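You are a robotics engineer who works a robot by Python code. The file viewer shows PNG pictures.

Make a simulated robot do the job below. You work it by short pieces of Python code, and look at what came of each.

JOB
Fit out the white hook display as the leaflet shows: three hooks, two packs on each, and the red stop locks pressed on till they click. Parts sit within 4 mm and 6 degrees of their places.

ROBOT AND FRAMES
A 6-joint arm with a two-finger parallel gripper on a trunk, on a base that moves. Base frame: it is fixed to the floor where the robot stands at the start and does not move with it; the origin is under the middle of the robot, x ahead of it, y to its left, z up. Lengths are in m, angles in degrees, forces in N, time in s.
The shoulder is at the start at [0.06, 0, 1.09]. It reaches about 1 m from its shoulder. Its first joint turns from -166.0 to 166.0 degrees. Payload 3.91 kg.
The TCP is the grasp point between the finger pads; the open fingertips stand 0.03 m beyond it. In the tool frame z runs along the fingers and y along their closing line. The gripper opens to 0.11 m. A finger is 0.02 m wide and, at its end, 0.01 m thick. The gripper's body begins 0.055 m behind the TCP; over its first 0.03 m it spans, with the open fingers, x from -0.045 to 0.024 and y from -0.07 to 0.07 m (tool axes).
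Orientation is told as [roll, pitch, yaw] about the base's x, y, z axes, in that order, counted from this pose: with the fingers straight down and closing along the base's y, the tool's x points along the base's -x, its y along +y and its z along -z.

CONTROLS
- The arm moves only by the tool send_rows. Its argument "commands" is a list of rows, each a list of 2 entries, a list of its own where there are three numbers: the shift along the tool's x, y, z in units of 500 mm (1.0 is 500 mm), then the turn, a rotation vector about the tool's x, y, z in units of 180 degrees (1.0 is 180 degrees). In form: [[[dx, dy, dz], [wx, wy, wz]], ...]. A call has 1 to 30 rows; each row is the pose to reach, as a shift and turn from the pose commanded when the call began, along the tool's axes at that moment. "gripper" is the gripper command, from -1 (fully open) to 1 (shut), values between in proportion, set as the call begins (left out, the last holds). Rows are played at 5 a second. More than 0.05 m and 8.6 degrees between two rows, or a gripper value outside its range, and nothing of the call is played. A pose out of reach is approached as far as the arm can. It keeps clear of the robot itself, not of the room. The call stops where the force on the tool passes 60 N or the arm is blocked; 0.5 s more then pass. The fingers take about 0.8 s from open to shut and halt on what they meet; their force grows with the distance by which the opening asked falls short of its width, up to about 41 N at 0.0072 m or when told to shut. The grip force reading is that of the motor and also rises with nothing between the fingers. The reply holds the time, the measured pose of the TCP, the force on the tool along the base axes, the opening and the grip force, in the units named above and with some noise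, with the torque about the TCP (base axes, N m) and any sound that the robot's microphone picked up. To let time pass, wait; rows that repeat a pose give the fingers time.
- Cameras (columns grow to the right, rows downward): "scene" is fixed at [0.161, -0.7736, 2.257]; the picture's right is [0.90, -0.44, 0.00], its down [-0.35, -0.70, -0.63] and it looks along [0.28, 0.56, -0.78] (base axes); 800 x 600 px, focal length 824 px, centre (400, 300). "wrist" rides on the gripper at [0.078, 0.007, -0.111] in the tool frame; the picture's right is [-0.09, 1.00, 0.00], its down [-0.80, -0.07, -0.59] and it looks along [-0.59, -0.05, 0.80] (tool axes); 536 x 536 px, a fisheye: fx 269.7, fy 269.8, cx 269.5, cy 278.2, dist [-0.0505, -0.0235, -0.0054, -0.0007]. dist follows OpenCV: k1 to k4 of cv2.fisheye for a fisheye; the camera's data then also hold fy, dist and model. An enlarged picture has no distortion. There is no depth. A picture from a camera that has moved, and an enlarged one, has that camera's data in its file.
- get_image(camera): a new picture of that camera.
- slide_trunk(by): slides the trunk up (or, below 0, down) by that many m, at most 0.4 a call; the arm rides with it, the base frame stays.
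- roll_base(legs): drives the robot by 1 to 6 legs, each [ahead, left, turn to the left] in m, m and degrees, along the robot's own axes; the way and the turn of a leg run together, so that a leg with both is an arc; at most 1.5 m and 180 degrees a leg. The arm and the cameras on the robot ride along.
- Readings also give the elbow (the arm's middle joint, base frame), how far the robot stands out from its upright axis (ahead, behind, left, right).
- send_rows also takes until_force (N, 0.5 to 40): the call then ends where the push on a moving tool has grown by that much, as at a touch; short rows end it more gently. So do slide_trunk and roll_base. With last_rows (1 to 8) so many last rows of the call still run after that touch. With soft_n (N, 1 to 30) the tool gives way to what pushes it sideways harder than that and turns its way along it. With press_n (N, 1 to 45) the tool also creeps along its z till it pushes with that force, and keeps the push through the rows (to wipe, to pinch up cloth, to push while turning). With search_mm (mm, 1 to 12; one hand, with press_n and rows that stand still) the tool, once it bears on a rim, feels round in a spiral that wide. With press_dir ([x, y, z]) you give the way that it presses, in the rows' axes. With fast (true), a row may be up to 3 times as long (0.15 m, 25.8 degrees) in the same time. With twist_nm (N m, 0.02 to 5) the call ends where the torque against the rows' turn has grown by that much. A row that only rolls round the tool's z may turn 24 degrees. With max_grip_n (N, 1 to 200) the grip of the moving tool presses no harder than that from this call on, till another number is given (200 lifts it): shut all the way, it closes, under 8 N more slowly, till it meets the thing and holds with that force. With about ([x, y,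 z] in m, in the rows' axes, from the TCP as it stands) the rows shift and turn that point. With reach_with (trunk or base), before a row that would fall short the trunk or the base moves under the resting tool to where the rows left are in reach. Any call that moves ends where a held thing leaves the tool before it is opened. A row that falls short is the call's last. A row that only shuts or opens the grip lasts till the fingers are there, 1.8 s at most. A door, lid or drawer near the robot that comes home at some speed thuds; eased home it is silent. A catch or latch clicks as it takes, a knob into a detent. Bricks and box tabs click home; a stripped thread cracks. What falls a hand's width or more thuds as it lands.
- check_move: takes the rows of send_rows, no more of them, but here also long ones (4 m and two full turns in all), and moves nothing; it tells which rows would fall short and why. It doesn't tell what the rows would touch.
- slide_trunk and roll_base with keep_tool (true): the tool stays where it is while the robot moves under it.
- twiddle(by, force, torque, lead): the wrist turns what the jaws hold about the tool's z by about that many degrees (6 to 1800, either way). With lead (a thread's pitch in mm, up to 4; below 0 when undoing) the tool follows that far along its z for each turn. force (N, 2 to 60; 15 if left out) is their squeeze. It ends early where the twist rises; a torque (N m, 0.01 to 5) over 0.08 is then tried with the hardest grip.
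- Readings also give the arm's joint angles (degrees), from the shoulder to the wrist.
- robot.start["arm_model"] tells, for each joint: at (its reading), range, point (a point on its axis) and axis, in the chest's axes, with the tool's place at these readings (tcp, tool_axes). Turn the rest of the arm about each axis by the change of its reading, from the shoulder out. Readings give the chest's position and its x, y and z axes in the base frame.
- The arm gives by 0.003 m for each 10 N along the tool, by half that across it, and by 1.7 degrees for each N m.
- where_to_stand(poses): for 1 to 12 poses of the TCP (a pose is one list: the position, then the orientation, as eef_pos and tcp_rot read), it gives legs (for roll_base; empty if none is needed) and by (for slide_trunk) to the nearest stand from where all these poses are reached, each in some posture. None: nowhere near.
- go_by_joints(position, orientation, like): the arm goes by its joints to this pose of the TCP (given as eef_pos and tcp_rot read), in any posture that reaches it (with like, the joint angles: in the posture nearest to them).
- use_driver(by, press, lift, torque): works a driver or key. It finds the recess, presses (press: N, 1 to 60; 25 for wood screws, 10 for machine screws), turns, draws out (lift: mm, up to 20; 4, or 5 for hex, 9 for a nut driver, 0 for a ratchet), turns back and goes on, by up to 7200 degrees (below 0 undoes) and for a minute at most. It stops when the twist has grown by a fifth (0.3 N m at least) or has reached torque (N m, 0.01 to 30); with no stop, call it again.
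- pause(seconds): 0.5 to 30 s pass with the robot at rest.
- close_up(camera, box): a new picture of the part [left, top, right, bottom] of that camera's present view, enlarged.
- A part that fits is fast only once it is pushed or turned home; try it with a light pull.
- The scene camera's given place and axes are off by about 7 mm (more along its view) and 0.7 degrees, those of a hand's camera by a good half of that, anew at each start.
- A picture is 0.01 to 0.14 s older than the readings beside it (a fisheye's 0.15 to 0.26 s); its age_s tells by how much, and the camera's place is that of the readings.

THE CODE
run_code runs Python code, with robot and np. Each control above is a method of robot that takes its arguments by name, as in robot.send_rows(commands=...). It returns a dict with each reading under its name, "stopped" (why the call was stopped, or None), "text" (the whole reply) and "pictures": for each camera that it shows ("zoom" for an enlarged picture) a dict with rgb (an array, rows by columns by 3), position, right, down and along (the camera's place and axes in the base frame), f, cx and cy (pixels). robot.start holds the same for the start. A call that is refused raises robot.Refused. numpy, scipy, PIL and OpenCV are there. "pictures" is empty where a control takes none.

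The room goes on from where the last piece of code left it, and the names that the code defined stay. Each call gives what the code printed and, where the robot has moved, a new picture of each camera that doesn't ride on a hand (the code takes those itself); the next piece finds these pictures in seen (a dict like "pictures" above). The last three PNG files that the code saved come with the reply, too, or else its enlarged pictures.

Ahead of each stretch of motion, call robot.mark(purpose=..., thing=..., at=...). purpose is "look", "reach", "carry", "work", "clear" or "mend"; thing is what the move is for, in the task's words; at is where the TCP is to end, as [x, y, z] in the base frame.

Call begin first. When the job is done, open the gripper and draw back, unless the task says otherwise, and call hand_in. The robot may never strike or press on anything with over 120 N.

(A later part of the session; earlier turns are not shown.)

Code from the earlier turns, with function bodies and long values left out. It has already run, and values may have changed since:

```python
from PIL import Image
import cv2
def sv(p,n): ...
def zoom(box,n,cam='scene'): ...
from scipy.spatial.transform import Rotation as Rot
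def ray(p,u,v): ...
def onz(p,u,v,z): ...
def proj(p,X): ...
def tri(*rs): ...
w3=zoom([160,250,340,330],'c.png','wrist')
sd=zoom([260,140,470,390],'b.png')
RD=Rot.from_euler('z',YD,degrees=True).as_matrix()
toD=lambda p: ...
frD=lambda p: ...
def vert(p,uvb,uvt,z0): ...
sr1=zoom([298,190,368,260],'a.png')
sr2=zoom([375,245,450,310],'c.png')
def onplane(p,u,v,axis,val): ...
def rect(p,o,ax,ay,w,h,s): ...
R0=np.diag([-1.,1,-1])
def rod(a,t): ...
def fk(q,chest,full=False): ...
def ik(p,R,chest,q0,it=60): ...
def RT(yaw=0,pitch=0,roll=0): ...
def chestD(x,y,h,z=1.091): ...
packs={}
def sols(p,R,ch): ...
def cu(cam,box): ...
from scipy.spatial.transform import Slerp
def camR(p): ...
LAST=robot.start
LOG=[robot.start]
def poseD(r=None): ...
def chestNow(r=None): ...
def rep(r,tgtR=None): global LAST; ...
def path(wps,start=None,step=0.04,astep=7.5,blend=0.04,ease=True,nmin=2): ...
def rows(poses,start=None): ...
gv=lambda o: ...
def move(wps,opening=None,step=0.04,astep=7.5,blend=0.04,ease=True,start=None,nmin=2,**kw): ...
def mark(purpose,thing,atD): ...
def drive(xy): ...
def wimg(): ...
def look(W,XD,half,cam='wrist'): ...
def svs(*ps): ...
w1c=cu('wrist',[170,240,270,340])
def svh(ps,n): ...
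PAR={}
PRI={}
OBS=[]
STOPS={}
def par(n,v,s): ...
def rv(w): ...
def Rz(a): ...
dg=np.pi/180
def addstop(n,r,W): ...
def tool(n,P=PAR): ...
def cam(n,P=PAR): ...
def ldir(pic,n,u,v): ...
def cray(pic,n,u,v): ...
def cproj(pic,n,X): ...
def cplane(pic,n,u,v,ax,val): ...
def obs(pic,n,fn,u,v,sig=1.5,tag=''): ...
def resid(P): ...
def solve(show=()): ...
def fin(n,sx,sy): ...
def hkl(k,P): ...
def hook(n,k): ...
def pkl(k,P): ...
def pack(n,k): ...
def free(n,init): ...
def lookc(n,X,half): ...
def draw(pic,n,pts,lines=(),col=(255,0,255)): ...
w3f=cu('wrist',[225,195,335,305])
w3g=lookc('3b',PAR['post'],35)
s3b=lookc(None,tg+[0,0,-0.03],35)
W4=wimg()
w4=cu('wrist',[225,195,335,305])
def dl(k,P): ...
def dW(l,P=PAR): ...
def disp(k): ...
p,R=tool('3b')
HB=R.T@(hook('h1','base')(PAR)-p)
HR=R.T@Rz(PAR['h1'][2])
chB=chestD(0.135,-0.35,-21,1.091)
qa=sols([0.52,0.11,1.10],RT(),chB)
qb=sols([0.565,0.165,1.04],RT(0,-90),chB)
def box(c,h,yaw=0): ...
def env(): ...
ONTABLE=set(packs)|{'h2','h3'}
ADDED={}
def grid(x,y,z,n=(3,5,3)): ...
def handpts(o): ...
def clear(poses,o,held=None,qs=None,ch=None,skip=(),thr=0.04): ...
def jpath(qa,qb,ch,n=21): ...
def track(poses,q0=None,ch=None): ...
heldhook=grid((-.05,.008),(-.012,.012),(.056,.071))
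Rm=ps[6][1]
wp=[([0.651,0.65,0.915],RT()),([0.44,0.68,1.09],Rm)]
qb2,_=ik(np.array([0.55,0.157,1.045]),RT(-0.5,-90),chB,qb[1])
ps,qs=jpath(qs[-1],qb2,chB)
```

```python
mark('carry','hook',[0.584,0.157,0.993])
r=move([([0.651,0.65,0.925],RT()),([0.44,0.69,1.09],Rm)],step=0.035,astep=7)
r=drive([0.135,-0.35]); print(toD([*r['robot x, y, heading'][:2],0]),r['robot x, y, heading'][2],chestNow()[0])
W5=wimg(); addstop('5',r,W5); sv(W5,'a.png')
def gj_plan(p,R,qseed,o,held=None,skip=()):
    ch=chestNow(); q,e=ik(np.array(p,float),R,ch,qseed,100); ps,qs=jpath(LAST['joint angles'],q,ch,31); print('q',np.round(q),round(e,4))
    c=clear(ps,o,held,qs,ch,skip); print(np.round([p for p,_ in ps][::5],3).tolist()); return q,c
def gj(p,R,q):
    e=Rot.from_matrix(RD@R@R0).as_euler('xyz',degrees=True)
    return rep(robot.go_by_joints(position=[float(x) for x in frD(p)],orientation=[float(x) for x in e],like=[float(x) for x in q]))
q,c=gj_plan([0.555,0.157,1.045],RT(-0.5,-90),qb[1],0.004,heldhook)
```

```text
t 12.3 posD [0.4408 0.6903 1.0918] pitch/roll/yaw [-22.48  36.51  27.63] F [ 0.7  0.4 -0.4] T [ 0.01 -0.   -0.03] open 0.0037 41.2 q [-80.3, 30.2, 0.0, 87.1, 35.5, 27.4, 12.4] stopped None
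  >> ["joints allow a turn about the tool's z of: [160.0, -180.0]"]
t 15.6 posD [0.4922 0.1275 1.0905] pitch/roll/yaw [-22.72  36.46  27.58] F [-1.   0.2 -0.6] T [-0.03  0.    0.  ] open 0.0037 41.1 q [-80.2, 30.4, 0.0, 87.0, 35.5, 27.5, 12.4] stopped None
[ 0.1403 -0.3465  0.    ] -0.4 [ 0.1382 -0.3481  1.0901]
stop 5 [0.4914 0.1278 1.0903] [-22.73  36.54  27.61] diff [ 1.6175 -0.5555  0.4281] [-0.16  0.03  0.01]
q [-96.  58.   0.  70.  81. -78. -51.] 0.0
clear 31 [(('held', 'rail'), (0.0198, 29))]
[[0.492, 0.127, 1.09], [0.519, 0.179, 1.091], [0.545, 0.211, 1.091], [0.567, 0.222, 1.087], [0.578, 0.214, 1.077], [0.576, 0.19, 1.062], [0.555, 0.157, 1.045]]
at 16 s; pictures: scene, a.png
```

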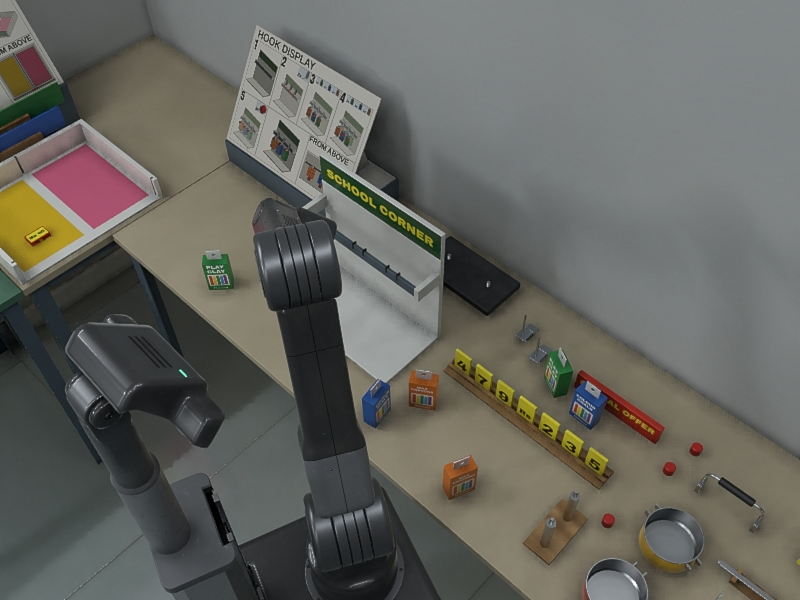

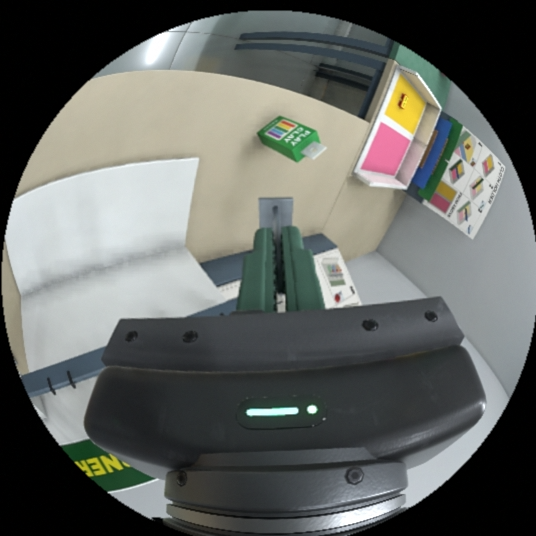

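```python
w5a=lookc('5',[*PAR['grA'][:2],0.86],42); w5b=lookc('5',dW([0,-0.095,0.215]),25); w5c=lookc('5',dW([-0.03,0.17,0.0]),60)
p_=[0.553,0.157,1.05]; q,c=gj_plan(p_,RT(-0.5,-90),qb[1],0.004,heldhook)
r=gj(p_,RT(-0.5,-90),q)
W6=wimg(); addstop('6',r,W6)
w6a=cu('wrist',[215,130,335,250])
svh([w5a,w5b,w5c],'a.png'); svh([W6,w6a],'b.png')
```

```text
q [-96.  58.   0.  70.  81. -79. -51.] 0.0
clear 31 [(('held', 'rail'), (0.025, 28))]
[[0.492, 0.127, 1.09], [0.519, 0.179, 1.092], [0.545, 0.211, 1.093], [0.566, 0.222, 1.09], [0.577, 0.214, 1.081], [0.574, 0.19, 1.067], [0.553, 0.157, 1.05]]
solution.py:74: UserWarning: Gimbal lock detected. Setting third angle to zero since it is not possible to uniquely determine all angles.
Traceback (most recent call last):
  File "code28", line 4, in <module>
    r=gj(p_,RT(-0.5,-90),q)
  File "code27", line 11, in gj
    return rep(robot.go_by_joints(position=[float(x) for x in frD(p)],orientation=[float(x) for x in e],like=[float(x) for x in q]))
               ~~~~~~~~~~~~~~~~~~^^^^^^^^^^^^^^^^^^^^^^^^^^^^^^^^^^^^^^^^^^^^^^^^^^^^^^^^^^^^^^^^^^^^^^^^^^^^^^^^^^^^^^^^^^^^^^^^^^
Refused: it found no way there; nothing moved
at 16 s; pictures: scene, 092_zoom.png, 093_zoom.png, 094_zoom.png
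```

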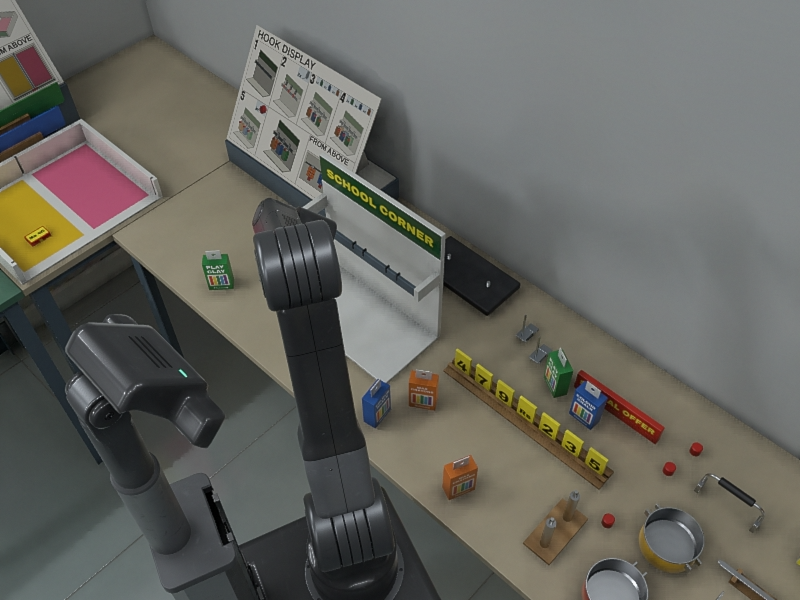

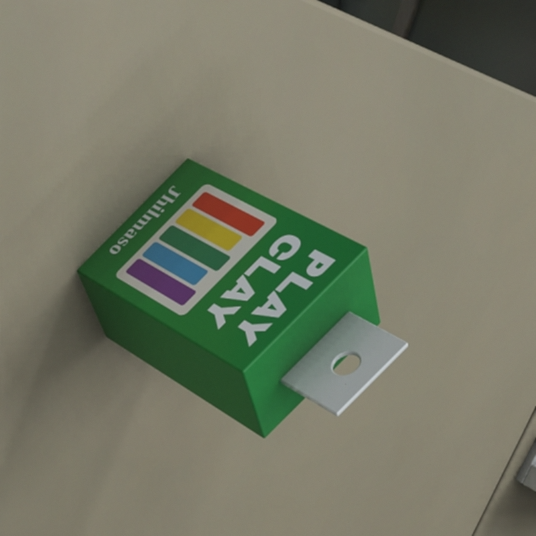

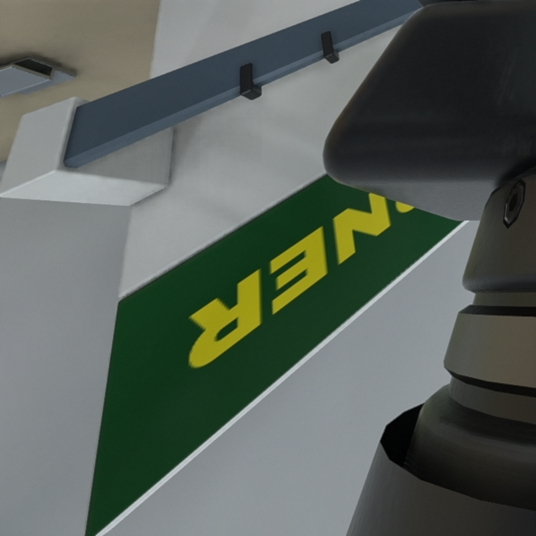

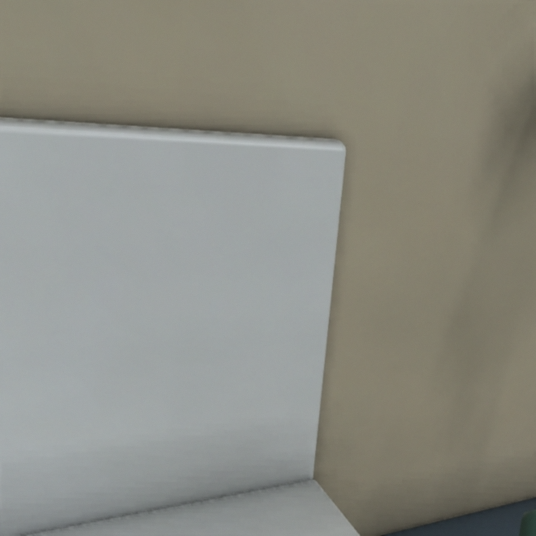

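```python
import warnings; warnings.filterwarnings('ignore')
e=Rot.from_matrix(RD@RT(-0.5,-90)@R0).as_euler('xyz',degrees=True); print(e)
ch=chestNow()
ps,qs=jpath(LAST['joint angles'],q,ch,21)
print(robot.check_move(commands=rows(ps[1:],ps[0]))['text'])
ps2=path([(p_,RT(-0.5,-90))]); print(robot.check_move(commands=rows(ps2))['text']); qs2=track(ps2); print(np.round(qs2))
print(robot.where_to_stand(poses=[[*map(float,frD(p_)),0,-90,20.5]])['text'])
print(robot.where_to_stand(poses=[[*map(float,frD(p_)),*map(float,e)]])['text'])
def detJ(q,ch):
    pc,Rc,pts,axs=fk(q,ch,True); return np.linalg.det(np.array([np.r_[np.cross(a,pc-o),a] for o,a in zip(pts,axs)]))
print(np.round([detJ(x,ch) for x in qs],3))
```

```text
[ 20.5 -90.    0. ]
every row is in reach
would fall short: row 4, 5, 6, 7, 8 (row 4: the arm can't take that pose from this posture; short by 0.007 m and 7.0 degrees; another posture of the arm reaches the last pose; with reach_with the robot looks for a place from which the rows are in reach)
track end [ -93.   60.    0.   88. -105.   81.  149.] maxerr 0.0 max dq 74.3 min|j6| 5.5
[[ -82.   30.    0.   88.   30.   24.   17.]
 [ -85.   31.    0.   91.   15.   17.   32.]
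 [ -86.   32.    0.  100.  -38.    5.   84.]
 [ -79.   33.    0.  103. -113.    6.  153.]
 [ -82.   35.    0.  103. -111.   15.  152.]
 [ -84.   37.    0.  103. -110.   24.  152.]
 [ -87.   39.    0.  102. -109.   33.  152.]
 [ -89.   42.    0.  101. -108.   42.  152.]
 [ -90.   45.    0.   99. -107.   50.  152.]
 [ -92.   49.    0.   97. -106.   58.  151.]
 [ -93.   52.    0.   94. -106.   66.  151.]
 [ -93.   56.    0.   91. -105.   74.  150.]
 [ -93.   59.    0.   89. -105.   78.  149.]
 [ -93.   60.    0.   88. -105.   81.  149.]]
legs: []
by: 0.0
legs: []
by: 0.0
[ 0.035  0.03   0.024  0.018  0.011  0.004 -0.003 -0.011 -0.019 -0.026 -0.034 -0.042 -0.05  -0.057 -0.064 -0.071 -0.077 -0.082 -0.087 -0.091 -0.094]
at 16 s; pictures: scene
```

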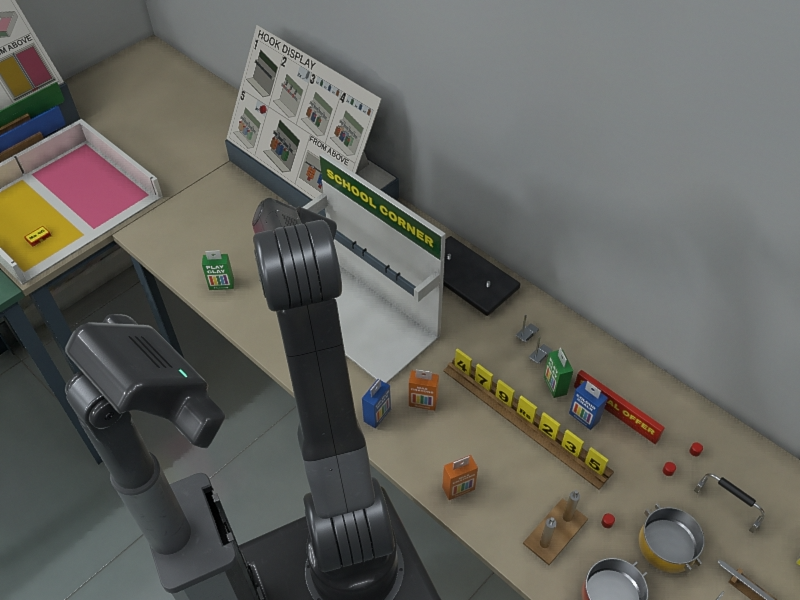

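```python
def timing(S,tail=True,nmin=2):
    n=nmin
    while True:
        v=np.minimum(1,np.minimum((np.arange(n)+1)/2.5,(n-np.arange(n))/3.0))
        if tail: v=np.r_[v,0.02]
        if v.sum()>=S: return np.cumsum(v)/v.sum()*S
        n+=1
def resample(ps,step=0.04,astep=7.5,tail=True,qs=None):
    L=[max(np.linalg.norm(b[0]-a[0])/step,np.degrees(Rot.from_matrix(a[1].T@b[1]).magnitude())/astep,1e-4) for a,b in zip(ps[:-1],ps[1:])]
    S=np.r_[0,np.cumsum(L)]; sl=Slerp(S,Rot.from_matrix(np.array([x[1] for x in ps]))); P=np.array([x[0] for x in ps])
    return [(np.array([np.interp(s,S,P[:,k]) for k in range(3)]),sl(min(s,S[-1])).as_matrix()) for s in timing(S[-1],tail)]
ps,qs=jpath(LAST['joint angles'],q,ch,101)
print(ps[0][0]-poseD()[0],Rot.from_matrix(ps[0][1].T@poseD()[1]).as_rotvec()/dg)
pr=resample(ps); tq=track(pr); rs=rows(pr,ps[0]); print(len(rs),robot.check_move(commands=rs)['text'])
r=rep(robot.send_rows(commands=rs))
W6=wimg(); addstop('6',r,W6)
w6a=cu('wrist',[215,130,335,250])
svh([W6,w6a],'b.png')
```

```text
[-0.0004 -0.0005 -0.0005] [-0.0215 -0.1225 -0.1903]
track end [-96.  58.   0.  70.  81. -79. -51.] maxerr 0.0 max dq 8.1 min|j6| 2.2
17 every row is in reach
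t 19.1 posD [0.5524 0.1576 1.052 ] pitch/roll/yaw [-89.94  -0.19  -0.5 ] F [-0.2  0.3 -0.6] T [0.01 0.04 0.01] open 0.0037 41.6 q [-96.1, 57.5, 0.0, 70.3, 80.9, -78.4, -51.2] stopped None
  >> ["joints allow a turn about the tool's z of: [220.0, -120.0]"]
stop 6 [0.5522 0.1573 1.0512] [-89.96  -0.2   -0.33] diff [0.3053 0.6553 1.6097] [-0.33 -0.05 -0.01]
at 19 s; pictures: scene, b.png
```

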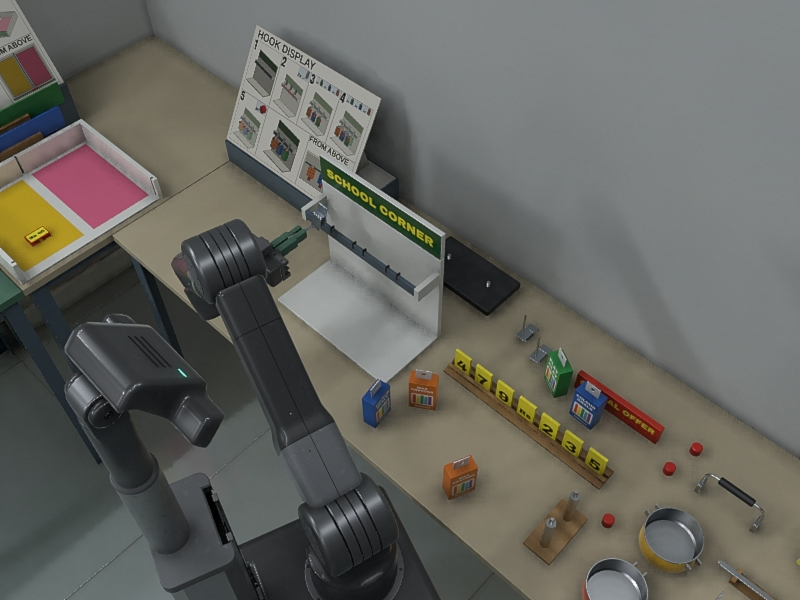

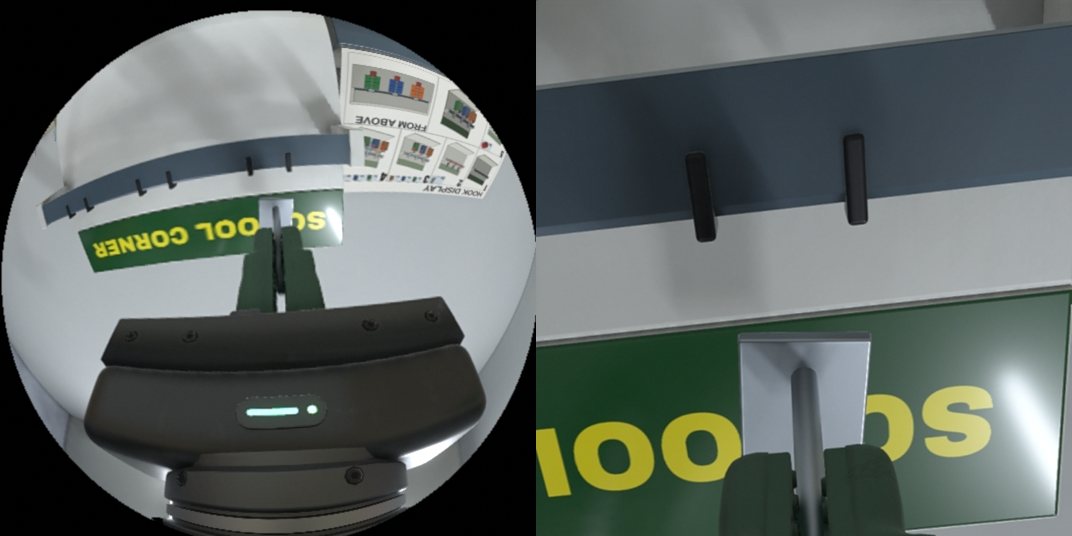

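```python
w6b=cu('wrist',[235,145,305,215]); w6c=cu('wrist',[125,155,185,215]); w6d=cu('wrist',[38,178,98,238]); w6e=cu('wrist',[310,120,370,200])
s6=cu('scene',[270,192,345,252])
svh([w6b,w6c],'a.png'); svh([w6d,w6e],'b.png'); sv(s6,'c.png')
```

```text
at 19 s; pictures: a.png, b.png, c.png
```

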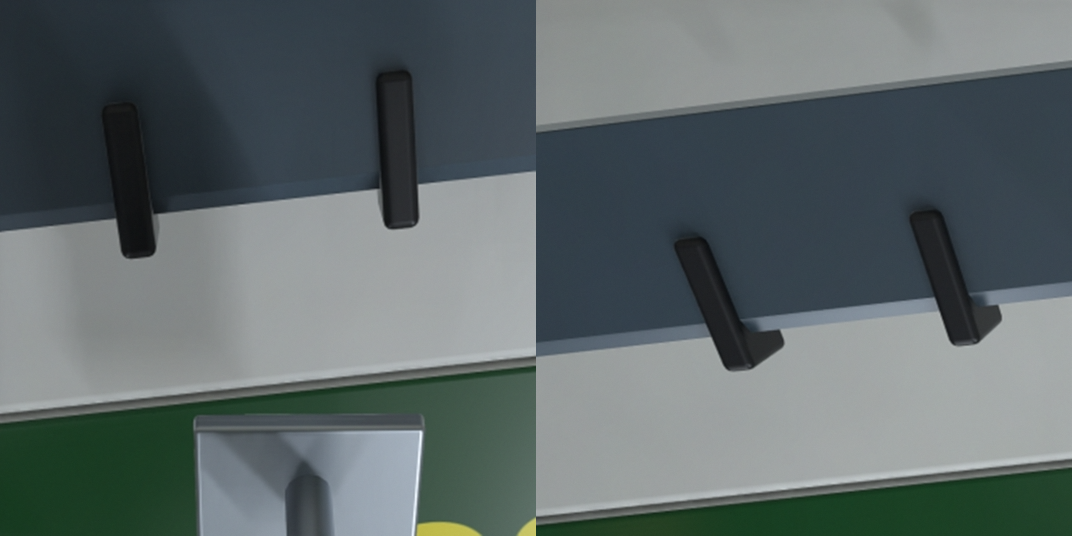

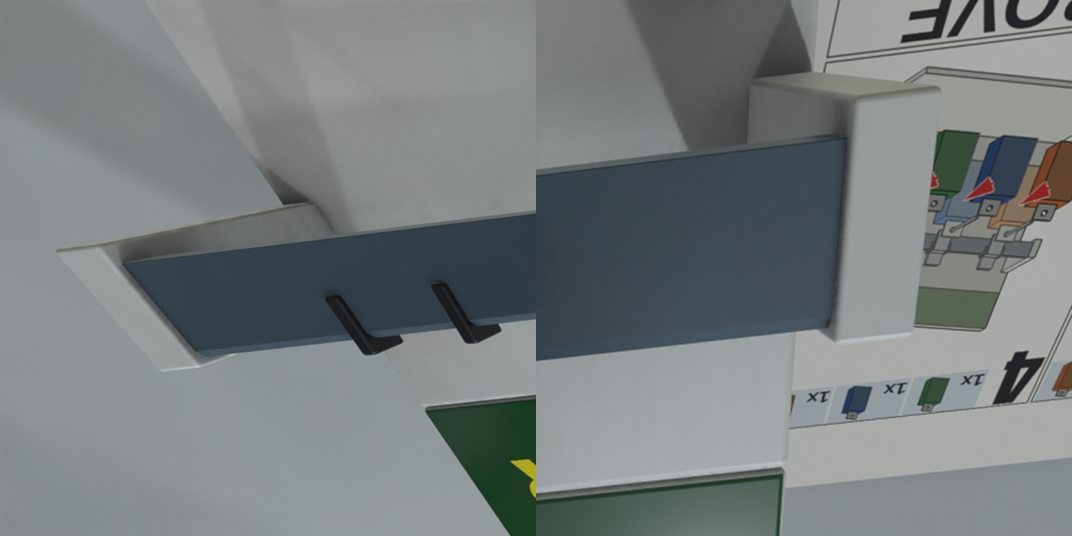

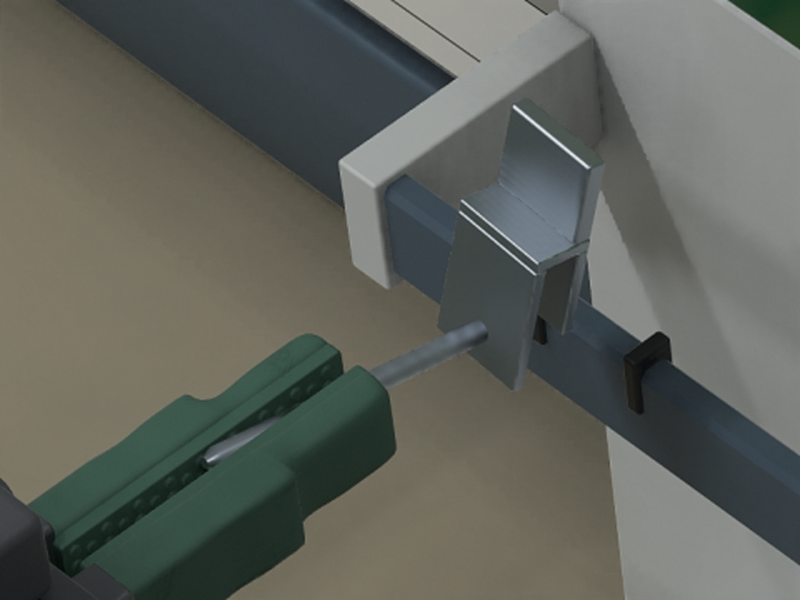

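```python
par('rb',[0.006,0.018,0.004,0.005,0.025,0.0015],[.0005,.003,.0004,.002,.003,.0007])
def ribf(i,top): 
    def f(P):
        l=dl('rib%d'%i,P); rw,rl=P['rb'][:2]; return dW(l+[-rw,0,0 if top else -rl],P)
    return f
def railp(side,k):
    def f(P):
        _,_,t,dz,H,ch=P['rb']; y=side*(P['dd'][2]-P['dd'][9]); z=P['dd'][6]-dz
        return dW({'fb':(-t,y,z-H),'ft':(-t+ch,y,z),'bt':(t-ch,y,z)}[k],P)
    return f
for p,i,b,t in [(w6b,1,(394,73),(401,228)),(w6b,2,(119,105),(139,258)),(w6c,3,(388,212),(426,346)),(w6c,4,(152,239),(201,371)),(w6d,5,(437,284),(473,343)),(w6d,6,(330,297),(368,354))]:
    obs(p,'6',ribf(i,0),*b,2,tag='ribb'); obs(p,'6',ribf(i,1),*t,2,tag='ribt')
for p,i,b in [(sr1,1,(300,310)),(sr1,2,(383,371)),(sr1,3,(570,505)),(sr1,4,(656,568)),(sr2,5,(153,257)),(sr2,6,(252,328)),(s6,2,(634,411))]: obs(p,None,ribf(i,0),*b,2,tag='ribb')
obs(w5b,'5',ribf(5,0),325,34,2);obs(w5b,'5',ribf(6,0),245,66,2)
for p,s,k,u,v in [(w6e,'6','Lfbi',317,98),(w6e,'6','Lfbo',405,87),(w6e,'6','Lfti',299,342),(w6e,'6','Lfto',377,335),(w6e,'6','Lwbi',213,84),(w6d,'6','Rfbo',57,250),(w6d,'6','Rfto',162,371),(w5c,'5','bFL',346,150),(w5c,'5','bBL',314,480),(w5b,'5','Rfti',54,171),(w5b,'5','Rwto',132,206)]: obs(p,s,disp(k),u,v,3,tag=k)
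for p,s,sd_,k,u,v in [(w6e,'6',1,'fb',311,139),(w6e,'6',1,'ft',293,327),(s6,None,1,'fb',394,271),(s6,None,1,'ft',391,184),(s6,None,1,'bt',407,174),(w6d,'6',-1,'fb',125,264),(w6d,'6',-1,'ft',202,354)]: obs(p,s,railp(sd_,k),u,v,2.5,tag='rail'+k)
for k,u,v in [('fbl',188,159),('fbr',78,271),('ftl',367,246),('ftr',243,371),('btr',265,438),('bbr',106,335),('tabl',408,344),('tabr',338,415),('hole',347,364)]: obs(w5a,'5',pack('grA',k),u,v,tag=k)
for n in '56': PRI['st'+n][1][:3]=0.0007
PRI['st5'][1][1]=0.0012
def heldpose(st,n,P=PAR):
    p,R=tool(st,P); d=P[n]; return p+R@d[:3], R@rv(d[3:])@R0
def hhook(st,n,k):
    def f(P):
        p,R=heldpose(st,n,P); return p+R@(hkl(k,P)-[0,0,P['hk'][4]])
    return f
par('g6',[HB[0],0,HB[2],0,0,0],[.001,.0003,.0005,.3*dg,1*dg,10*dg])
for k,u,v in [('A',423,430),('B',195,432)]: obs(w6b,'6',hhook('6','g6',k),u,v,tag=k)
for k,u,v in [('A',438,327),('B',514,390),('C',539,264),('D',462,200),('t1',514,105),('t2',592,169),('tip',204,463)]: obs(s6,None,hhook('6','g6',k),u,v,tag=k)
obs(s6,None,fin('6',-1,1),342,352,tag='fin'); obs(s6,None,fin('6',-1,-1),358,365,tag='fin')
solve(['sc','wm','fin','zt','hk','pk','disp','dd','rb','st5','st6','g6']); print(PAR['g6'][3:]/dg)
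w6f=cu('wrist',[225,195,335,305]); svh([w4,w6f],'a.png')
svh([cv2.resize(np.asarray(W['rgb']).astype(np.uint8)[180:310,215:345],None,fx=4,fy=4,interpolation=cv2.INTER_CUBIC) for W in (W4,W5,W6)],'b.png')
```

```text
cost 192.5 n 229 [('A None 438,327', [4.1, 2.3]), ('B None 514,390', [3.3, 0.8]), ('fin None 358,365', [0.4, 3.0])]
sc [ 0.0017 -0.0024 -0.0156  0.0012 -0.0078  0.0038] +- [0.0023 0.0021 0.0035 0.0012 0.0012 0.0012]
wm [-0.0037  0.0032 -0.0012  0.0103 -0.0072  0.0079] +- [0.0002 0.0005 0.0006 0.0015 0.0012 0.0011]
fin [0.0095 0.0006 0.0285] +- [0.0001 0.0001 0.0006]
zt [0.8006] +- [0.0008]
hk [ 0.0077  0.0268  0.0479  0.0118  0.0141  0.004   0.0759 -0.002 ] +- [0.0002 0.0002 0.0003 0.0001 0.0004 0.0004 0.0004 0.0005]
pk [0.0146 0.0277 0.0895 0.0158 0.1169 0.1044] +- [0.0001 0.0001 0.0003 0.0001 0.0004 0.0005]
disp [ 0.6458  0.0613 -0.6901] +- [0.0008 0.0006 0.0871]
dd [-0.1101  0.0578  0.1699  0.0061  0.2208 -0.0057  0.2231  0.095   0.0148  0.0116  0.0313] +- [0.001  0.0003 0.0003 0.0009 0.0007 0.0003 0.0007 0.0002 0.0001 0.0002 0.0003]
rb [0.0055 0.0157 0.0038 0.004  0.0246 0.0014] +- [0.0002 0.0002 0.0003 0.0003 0.0004 0.0004]
st5 [-0.001  -0.0022 -0.0002  0.0005  0.0005 -0.0017] +- [0.0006 0.0009 0.0005 0.0012 0.0013 0.0015]
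st6 [ 0.0009  0.0007 -0.0002  0.0064 -0.0005  0.0091] +- [0.0007 0.0006 0.0006 0.0015 0.0014 0.0025]
g6 [ 0.0083 -0.0003  0.0617  0.006   0.242   0.1211] +- [0.0003 0.0001 0.0007 0.0051 0.0096 0.0065]
[ 0.3432 13.8652  6.9391]
at 19 s; pictures: a.png, b.png
```

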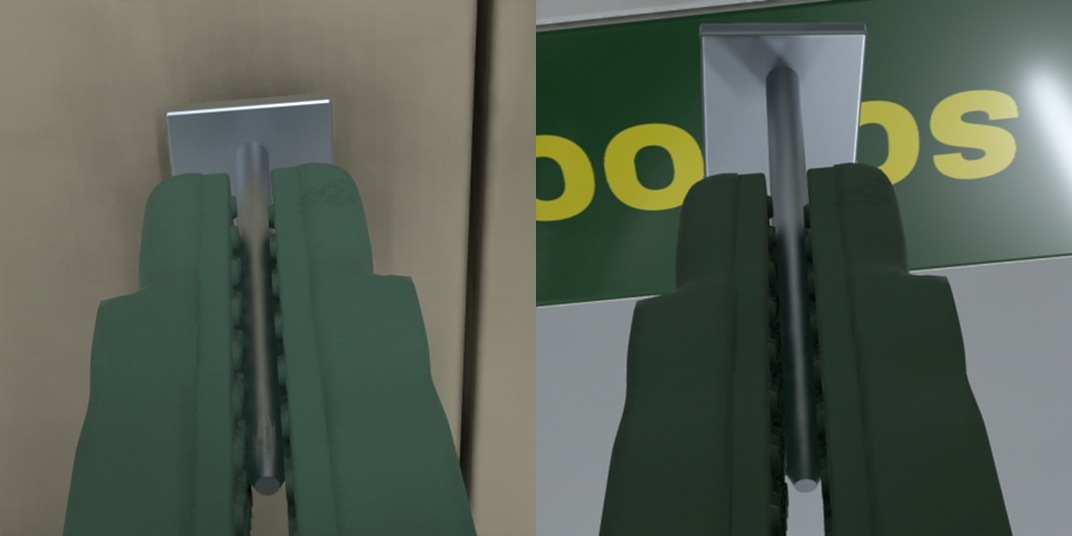

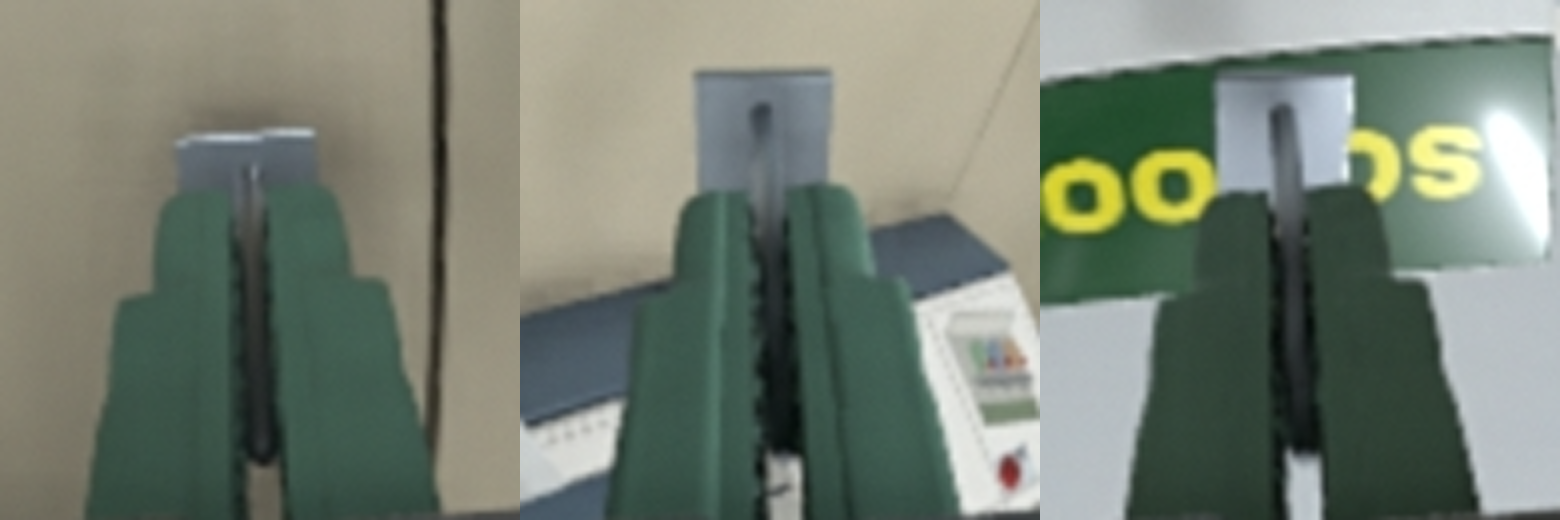

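```python
PRI['g6'][1][:]=[.02,.0004,.02,.5*dg,20*dg,20*dg]
obs(w6f,'6',hhook('6','g6','tip'),268,485,tag='tip')
solve(['sc','wm','fin','zt','hk','pk','disp','dd','rb','st5','st6','g6']); print(PAR['g6'][3:]/dg)
RUP=np.array([[0,0,-1.],[0,1,0],[1,0,0]])  # hook axes (a,b,c) when mounted
def seat(i):
    z=PAR['dd'][6]-PAR['rb'][3]-(PAR['hk'][1]-0.003)
    return dW([-PAR['hk'][4]/2,(1-i)*PAR['dd'][7],z]),Rz(PAR['disp'][2])@RUP
def toolfor(hp,hR,g):
    d=PAR[g]; R=hR@(rv(d[3:])@R0).T; return hp-R@d[:3],R
print(heldpose('6','g6'),seat(0))
hp,hR=seat(0)
wp=[toolfor(hp+[-0.012,0,0.044],hR,'g6'),toolfor(hp+[-0.001,0,0.036],hR,'g6'),toolfor(hp,hR,'g6')]
ps=path(wp,tool('6'),step=0.02,astep=5); qs=track(ps); clear(ps,0.004,None,qs,chestNow()); print(wp[-1])
```

```text
cost 135.6 n 230 [('B 6 195,432', [1.1, 3.5]), ('A None 438,327', [2.5, 3.9])]
sc [ 0.0034 -0.0027 -0.0154  0.001  -0.0084  0.0032] +- [0.0022 0.0021 0.0034 0.0012 0.0012 0.0012]
wm [-0.0037  0.0025 -0.0005  0.0099 -0.0071  0.0074] +- [0.0002 0.0004 0.0005 0.0015 0.0012 0.0011]
fin [0.0095 0.0006 0.0295] +- [0.0001 0.0001 0.0005]
zt [0.7997] +- [0.0007]
hk [ 0.0078  0.0266  0.0478  0.0118  0.0142  0.0041  0.0756 -0.0019] +- [0.0002 0.0002 0.0002 0.0001 0.0004 0.0004 0.0003 0.0005]
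pk [0.0147 0.0277 0.0895 0.0159 0.1169 0.1044] +- [0.0001 0.0001 0.0003 0.0001 0.0004 0.0005]
disp [ 0.6465  0.0612 -0.6379] +- [0.0007 0.0006 0.0839]
dd [-0.1102  0.0578  0.17    0.006   0.2209 -0.0057  0.2232  0.0951  0.0148  0.0116  0.0313] +- [0.001  0.0003 0.0003 0.0009 0.0007 0.0003 0.0007 0.0002 0.0001 0.0002 0.0003]
rb [0.0055 0.0157 0.0038 0.004  0.0247 0.0014] +- [0.0002 0.0002 0.0003 0.0003 0.0004 0.0004]
st5 [-0.0009 -0.0028 -0.0002  0.0002  0.0005 -0.0015] +- [0.0005 0.0009 0.0005 0.0012 0.0013 0.0014]
st6 [ 0.0002  0.0006 -0.0009  0.0068 -0.0003  0.0106] +- [0.0006 0.0006 0.0006 0.0014 0.0014 0.0025]
g6 [ 0.0081 -0.0004  0.0636  0.0162  0.2218  0.126 ] +- [0.0003 0.0001 0.0005 0.0027 0.0048 0.0059]
[ 0.9272 12.7082  7.2166]
(array([0.616 , 0.1578, 1.0422]), array([[ 0.2194,  0.0252, -0.9753],
       [-0.1286,  0.9917, -0.0033],
       [ 0.9671,  0.1262,  0.2208]])) (array([0.6404, 0.1564, 0.9953]), array([[ 0.    ,  0.0111, -0.9999],
       [ 0.    ,  0.9999,  0.0111],
       [ 1.    ,  0.    ,  0.    ]]))
track end [-95.  70.   0.  67.  68. -87. -48.] maxerr 0.0 max dq 2.9 min|j6| 79.1
clear 8 [(('fing', 'rail'), (0.0324, 7))]
(array([0.5767, 0.1565, 0.9892]), array([[ 0.219 ,  0.0089,  0.9757],
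       [-0.1252,  0.9919,  0.019 ],
       [-0.9676, -0.1264,  0.2184]]))
at 19 s; pictures: none, as the robot has not moved
```

```python
par('o0',np.zeros(3),[.005,.005,.5]); par('oA',np.zeros(3),[.005,.005,.5])
STAND={'0':'o0','1':'oA','2':'oA','3':'oA','3b':'oA','4':'oA'}
def tool(n,P=PAR):
    c=P.get('_c'); 
    if c is not None and n in c: return c[n]
    s=STOPS[n];d=P['st'+n]; out=(s['p']+d[:3],rv(d[3:])@s['R'])
    if n in STAND:
        o=P[STAND[n]];Z=Rz(o[2]); out=(Z@out[0]+[o[0],o[1],0],Z@out[1])
    if c is not None: c[n]=out
    return out
solve(['o0','oA','sc','wm','fin','zt','hk','pk','disp','dd','rb','st0','st1','st2','st3b','st5','st6','g6']); print(PAR['g6'][3:]/dg)
rr=resid(PAR); print([(o[3],np.round(r,1).tolist()) for o,r in zip(OBS,rr) if np.linalg.norm(r)>1.8])
print([(k,np.round((PAR[k]-PRI[k][0])/PRI[k][1],1)) for k in PAR if np.abs((PAR[k]-PRI[k][0])/PRI[k][1]).max()>2])
```

```text
cost 130.9 n 230 [('B 6 195,432', [1.1, 3.5]), ('A None 438,327', [2.5, 3.8])]
o0 [-0.0004  0.0036 -0.1167] +- [0.0017 0.002  0.1761]
oA [ 0.0008  0.0021 -0.2305] +- [0.0016 0.002  0.1648]
sc [-0.0029 -0.0017 -0.0153  0.0013 -0.0048  0.0072] +- [0.0033 0.0023 0.0039 0.0013 0.0018 0.0019]
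wm [-0.0035  0.002  -0.0004  0.0079 -0.0088  0.0089] +- [0.0002 0.0004 0.0005 0.0018 0.0014 0.0013]
fin [0.0095 0.0006 0.0297] +- [0.0001 0.0001 0.0005]
zt [0.7997] +- [0.0008]
hk [ 0.0077  0.0267  0.0479  0.0118  0.0142  0.0041  0.0755 -0.002 ] +- [0.0002 0.0002 0.0003 0.0001 0.0004 0.0004 0.0003 0.0005]
pk [0.0147 0.0277 0.0894 0.0159 0.1168 0.1044] +- [0.0001 0.0001 0.0003 0.0001 0.0004 0.0005]
disp [ 0.6464  0.0608 -0.9397] +- [0.0008 0.0008 0.1413]
dd [-0.11    0.0578  0.1699  0.0063  0.2211 -0.0057  0.2234  0.095   0.0148  0.0116  0.0313] +- [0.001  0.0003 0.0004 0.0009 0.0008 0.0003 0.0008 0.0002 0.0001 0.0002 0.0003]
rb [0.0055 0.0157 0.0038 0.004  0.0247 0.0014] +- [0.0002 0.0002 0.0003 0.0003 0.0004 0.0004]
st0 [-0.      0.      0.0002  0.0004  0.     -0.0001] +- [0.0006 0.0006 0.0006 0.0012 0.0013 0.0014]
st1 [-0.0017  0.0016 -0.0001 -0.0001  0.001   0.0013] +- [0.0011 0.001  0.0006 0.0013 0.0014 0.0015]
st2 [-0.0002  0.0001 -0.0012 -0.0001  0.0007 -0.0006] +- [0.0004 0.0003 0.0005 0.0012 0.0012 0.0013]
st3b [ 0.0003 -0.0002  0.0003 -0.0006  0.0001  0.0001] +- [0.0004 0.0003 0.0004 0.0013 0.0012 0.0011]
st5 [-0.0003 -0.0029 -0.0001  0.0005  0.0002 -0.0028] +- [0.0006 0.001  0.0005 0.0013 0.0013 0.002 ]
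st6 [ 0.0005  0.0006 -0.0009  0.0046 -0.0002  0.0061] +- [0.0006 0.0007 0.0006 0.0017 0.0014 0.0029]
g6 [ 0.0081 -0.0004  0.0637  0.0164  0.2227  0.1278] +- [0.0003 0.0001 0.0005 0.0027 0.0048 0.006 ]
[ 0.9418 12.7598  7.3244]
[('orBtabl None 349,180', [-1.2, -1.7]), ('trayc None 202,487', [-1.8, 0.3]), ('ribt 6 426,346', [-2.4, 0.9]), ('ribt 6 201,371', [-2.1, 1.0]), ('B 6 195,432', [1.1, 3.5]), ('A None 438,327', [2.5, 3.8]), ('B None 514,390', [2.2, 1.9]), ('fin None 342,352', [1.4, 1.9]), ('fin None 358,365', [0.9, 2.6])]
[('st5', array([-0.4, -2.4, -0.2,  0.4,  0.1, -2. ])), ('st6', array([ 0.7,  0.8, -1.2,  3.3, -0.1,  4.4]))]
at 19 s; pictures: none, as the robot has not moved
```

```python
def settle(n):
    r=robot.pause(seconds=0.5); 
    global LAST; LAST=r; LOG.append(r); ex=[l for l in r['text'].split('\n') if 'mean' in l or 'sound' in l or 'hear' in l]; print(ex)
    W=wimg(); addstop(n,r,W); PRI['st'+n][1][:3]=0.0006; return W
def gray(p): return cv2.cvtColor(np.asarray(p['rgb']).astype(np.uint8),cv2.COLOR_RGB2GRAY)
def flow(a,b,pts,win=41):
    q,st_,_=cv2.calcOpticalFlowPyrLK(gray(a),gray(b),np.float32(pts).reshape(-1,1,2),None,winSize=(win,win),maxLevel=1); return q.reshape(-1,2)
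W7=settle('7')
w7b=cu('wrist',[235,145,305,215]); w7c=cu('wrist',[125,155,185,215]); w7d=cu('wrist',[38,178,98,238]); w7e=cu('wrist',[310,120,370,200]); w7f=cu('wrist',[225,195,335,305]); s7=cu('scene',[270,192,345,252])
for a,b,pts in [(w6b,w7b,[(401,228),(139,258),(423,430),(195,432)]),(w6c,w7c,[(426,346)]),(w6d,w7d,[(473,343)]),(s6,s7,[(342,352),(514,105),(634,411)])]: print(flow(a,b,pts)-np.array(pts))
svh([w7b,w7f],'a.png')
Image.fromarray(draw(s7,None,[hhook('6','g6',k)(PAR) for k in ['A','B','C','D','t1','t2','tip','bB']]+[fin('6',-1,1)(PAR),fin('6',-1,-1)(PAR)])).save('b.png')
```

```text
['mean force: [-0.22, 0.2, -0.32]']
stop 7 [0.5525 0.1572 1.0512] [-89.93  -0.08  -0.28] diff [0.3175 0.6344 1.5842] [-0.24 -0.04 -0.07]
[[30.5461  3.1001]
 [32.2266 -1.1577]
 [ 0.0012 -0.4096]
 [-0.2887 -0.5456]]
[[33.7786 -8.9283]]
[[20.5358 -9.8693]]
[[ 1.1089  1.4108]
 [ 0.7009  0.9774]
 [ 0.02   -0.024 ]]
at 20 s; pictures: scene, a.png, b.png
```

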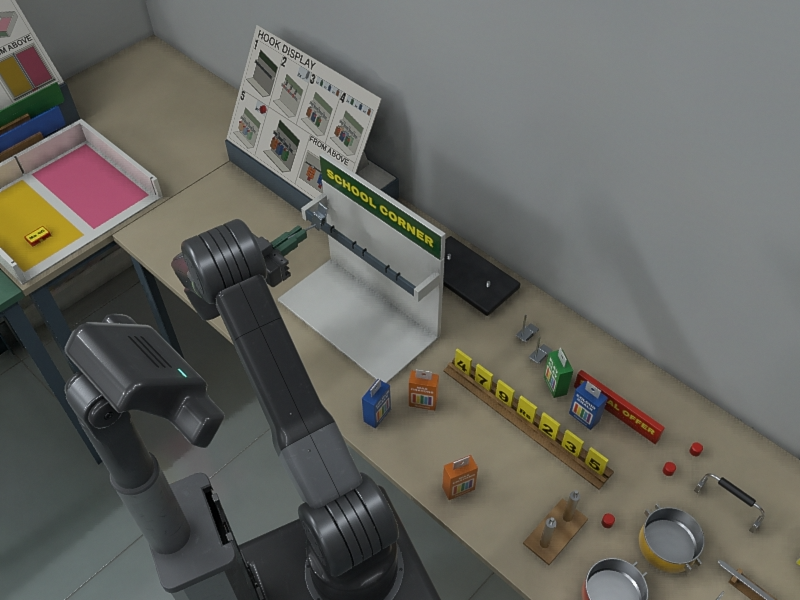

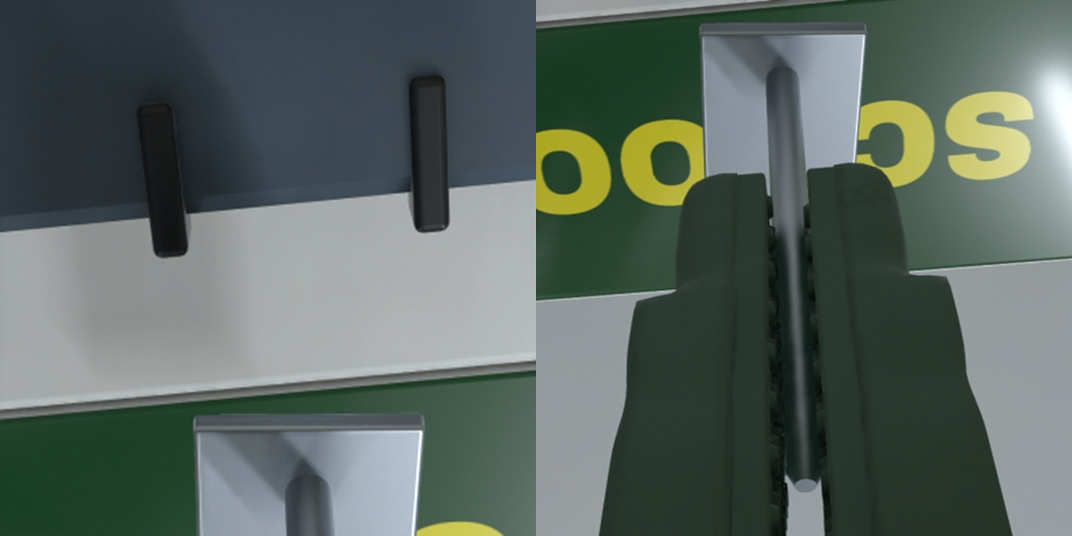

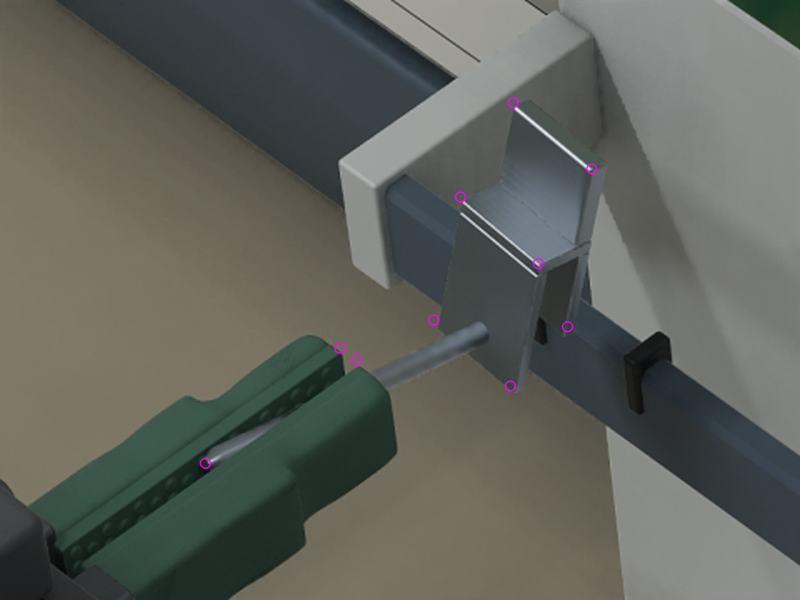

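```python
drop=['A None 438,327','B None 514,390','C None 539,264','D None 462,200','t1 None 514,105','t2 None 592,169','tip None 204,463','fin None 342,352','fin None 358,365']
OBS[:]=[o for o in OBS if o[3] not in drop]
PRI['st6'][1][:]=[.003]*3+[1*dg]*3; PRI['st5'][1][1]=0.003; PRI['st1'][1][:2]=0.003; PRI['st2'][1][[0,2]]=[0.001,0.002]
for k,u,v in [('A',439,328),('B',515,391),('C',540,265),('D',463,201),('t1',515,106),('t2',593,170),('tip',205,464)]: obs(s7,None,hhook('7','g6',k),u,v,tag=k)
obs(s7,None,fin('7',-1,1),343,353,tag='fin'); obs(s7,None,fin('7',-1,-1),359,366,tag='fin')
for p0,p,i,b,t in [(w6b,w7b,1,(394,73),(401,228)),(w6b,w7b,2,(119,105),(139,258)),(w6c,w7c,3,(388,212),(426,346)),(w6c,w7c,4,(152,239),(201,371)),(w6d,w7d,5,(437,284),(473,343)),(w6d,w7d,6,(330,297),(368,354))]:
    for top,(u,v) in enumerate((b,t)):
        T=gray(p0)[v-20:v+21,u-20:u+21]; m=cv2.matchTemplate(gray(p)[v-40:v+41,u-20:u+71],T,cv2.TM_CCOEFF_NORMED); y,x=np.unravel_index(m.argmax(),m.shape)
        obs(p,'7',ribf(i,top),u+x,v+y-20,2,tag='rib'); 
solve(['o0','oA','sc','wm','fin','zt','hk','pk','disp','dd','rb','st2','st3b','st5','st6','st7','g6']); print(PAR['g6'][3:]/dg)
rr=resid(PAR); print([(o[3],np.round(r,1).tolist()) for o,r in zip(OBS,rr) if np.linalg.norm(r)>1.8])
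s7z=cu('scene',[305,198,335,234]); Image.fromarray(draw(s7z,None,[hhook('7','g6',k)(PAR) for k in ['A','B','C','D','t1','t2','base','bB','t2b']])).save('b.png')
```

```text
cost 77.2 n 242 []
o0 [ 0.0013 -0.0005  0.1778] +- [0.0017 0.0018 0.1623]
oA [ 0.001  -0.0005  0.1557] +- [0.0016 0.0019 0.1482]
sc [ 0.0105 -0.002  -0.0082  0.0029 -0.0125 -0.0019] +- [0.003  0.0023 0.0038 0.0013 0.0016 0.0015]
wm [-0.0037  0.0022 -0.0009  0.0089 -0.0065  0.0037] +- [0.0002 0.0004 0.0005 0.0018 0.0012 0.001 ]
fin [0.0096 0.0007 0.0297] +- [0.0001 0.0001 0.0004]
zt [0.8] +- [0.0007]
hk [ 0.0079  0.0266  0.0477  0.0118  0.0141  0.0041  0.0754 -0.0019] +- [0.0002 0.0002 0.0003 0.0001 0.0004 0.0004 0.0003 0.0005]
pk [0.0146 0.0276 0.0891 0.0158 0.1164 0.104 ] +- [0.0001 0.0001 0.0003 0.0001 0.0004 0.0005]
disp [ 0.6477  0.0628 -0.3245] +- [0.0007 0.0006 0.1085]
dd [-0.1096  0.0578  0.1698  0.0069  0.2211 -0.0057  0.2236  0.0951  0.0148  0.0116  0.0312] +- [0.001  0.0003 0.0004 0.0009 0.0008 0.0003 0.0007 0.0002 0.0001 0.0002 0.0003]
rb [0.0053 0.0157 0.0039 0.0041 0.0245 0.0015] +- [0.0002 0.0001 0.0003 0.0003 0.0004 0.0004]
st2 [-0.0004  0.0003 -0.0013  0.0002  0.0005 -0.0005] +- [0.0004 0.0004 0.0005 0.0012 0.0012 0.0012]
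st3b [ 0.0001 -0.0001  0.0002 -0.0003 -0.0001  0.0002] +- [0.0004 0.0003 0.0004 0.0012 0.0012 0.0011]
st5 [ 0.     -0.0012 -0.0004  0.0002  0.0004 -0.0006] +- [0.0006 0.0009 0.0005 0.0012 0.0013 0.0014]
st6 [0.0021 0.0017 0.0014 0.0113 0.0133 0.0164] +- [0.0007 0.0006 0.0008 0.0014 0.0073 0.0027]
st7 [-0.0001  0.     -0.0005 -0.0008  0.0006 -0.0002] +- [0.0005 0.0006 0.0005 0.0012 0.0014 0.0013]
g6 [ 0.0078 -0.0001  0.0639  0.0109  0.2239  0.0988] +- [0.0003 0.0001 0.0005 0.0025 0.0045 0.0053]
[ 0.6228 12.829   5.6635]
[('orBtabl None 349,180', [-1.1, -1.5]), ('bBR None 575,472', [0.9, -1.6])]
at 20 s; pictures: b.png
```

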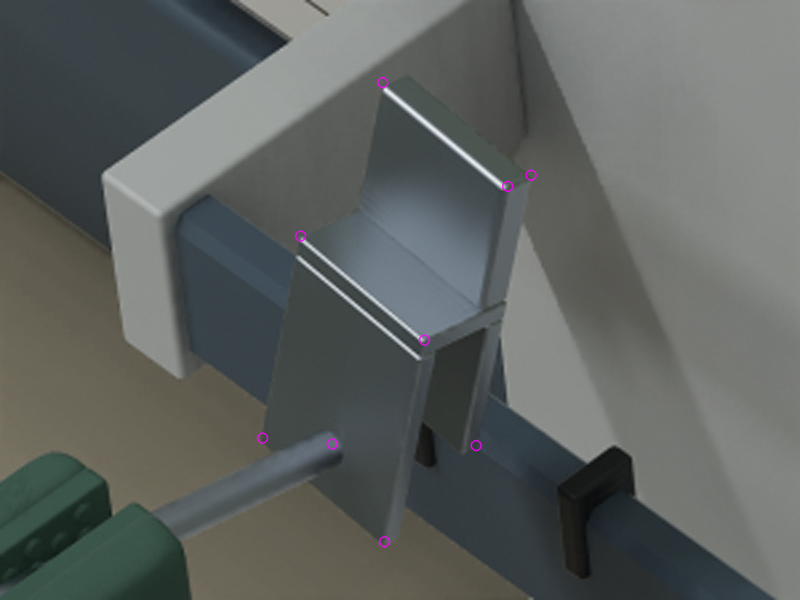

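```python
hp,hR=seat(0)
wp=[toolfor(hp+[0,0,0.038],hR,'g6')]
mark('carry','hook',toolfor(hp,hR,'g6')[0])
r=move(wp,start=tool('7'),step=0.015,astep=5)
W8=settle('8')
w8=cu('wrist',[235,165,315,245]); w8f=cu('wrist',[225,195,335,305]); s8=lookc(None,hp+[0,0,0.04],22)
hk_pts=lambda st,g:[hhook(st,g,k)(PAR) for k in ['A','B','C','D','t1','t2','bB']]
svh([draw(w8,'8',hk_pts('8','g6')[:2]+[ribf(i,t)(PAR) for i in (1,2) for t in (0,1)]),w8f],'a.png')
Image.fromarray(draw(s8,None,hk_pts('8','g6'))).save('b.png')
print(heldpose('8','g6')[0]-hp,flow(w7f,w8f,[(330,35),(165,36),(268,485)],25))
```

```text
t 21.0 posD [0.5762 0.1576 1.0278] pitch/roll/yaw [-103.06   -5.61   -0.64] F [ 0.   0.3 -0.7] T [-0.02  0.02 -0.02] open 0.0037 41.3 q [-94.5, 66.0, 0.0, 67.8, 68.5, -86.9, -49.3] stopped None
  >> ["joints allow a turn about the tool's z of: [220.0, -120.0]"]
['mean force: [0.01, -0.02, -0.21]']
stop 8 [0.5771 0.1579 1.0275] [-103.06   -5.63   -0.55] diff [-1.0829  0.1618  1.23  ] [-0.18 -0.18 -0.08]
[-0.0001 -0.      0.0385] [[329.4279  35.43  ]
 [164.807   35.1883]
 [267.8831 484.243 ]]
at 22 s; pictures: scene, a.png, b.png
```

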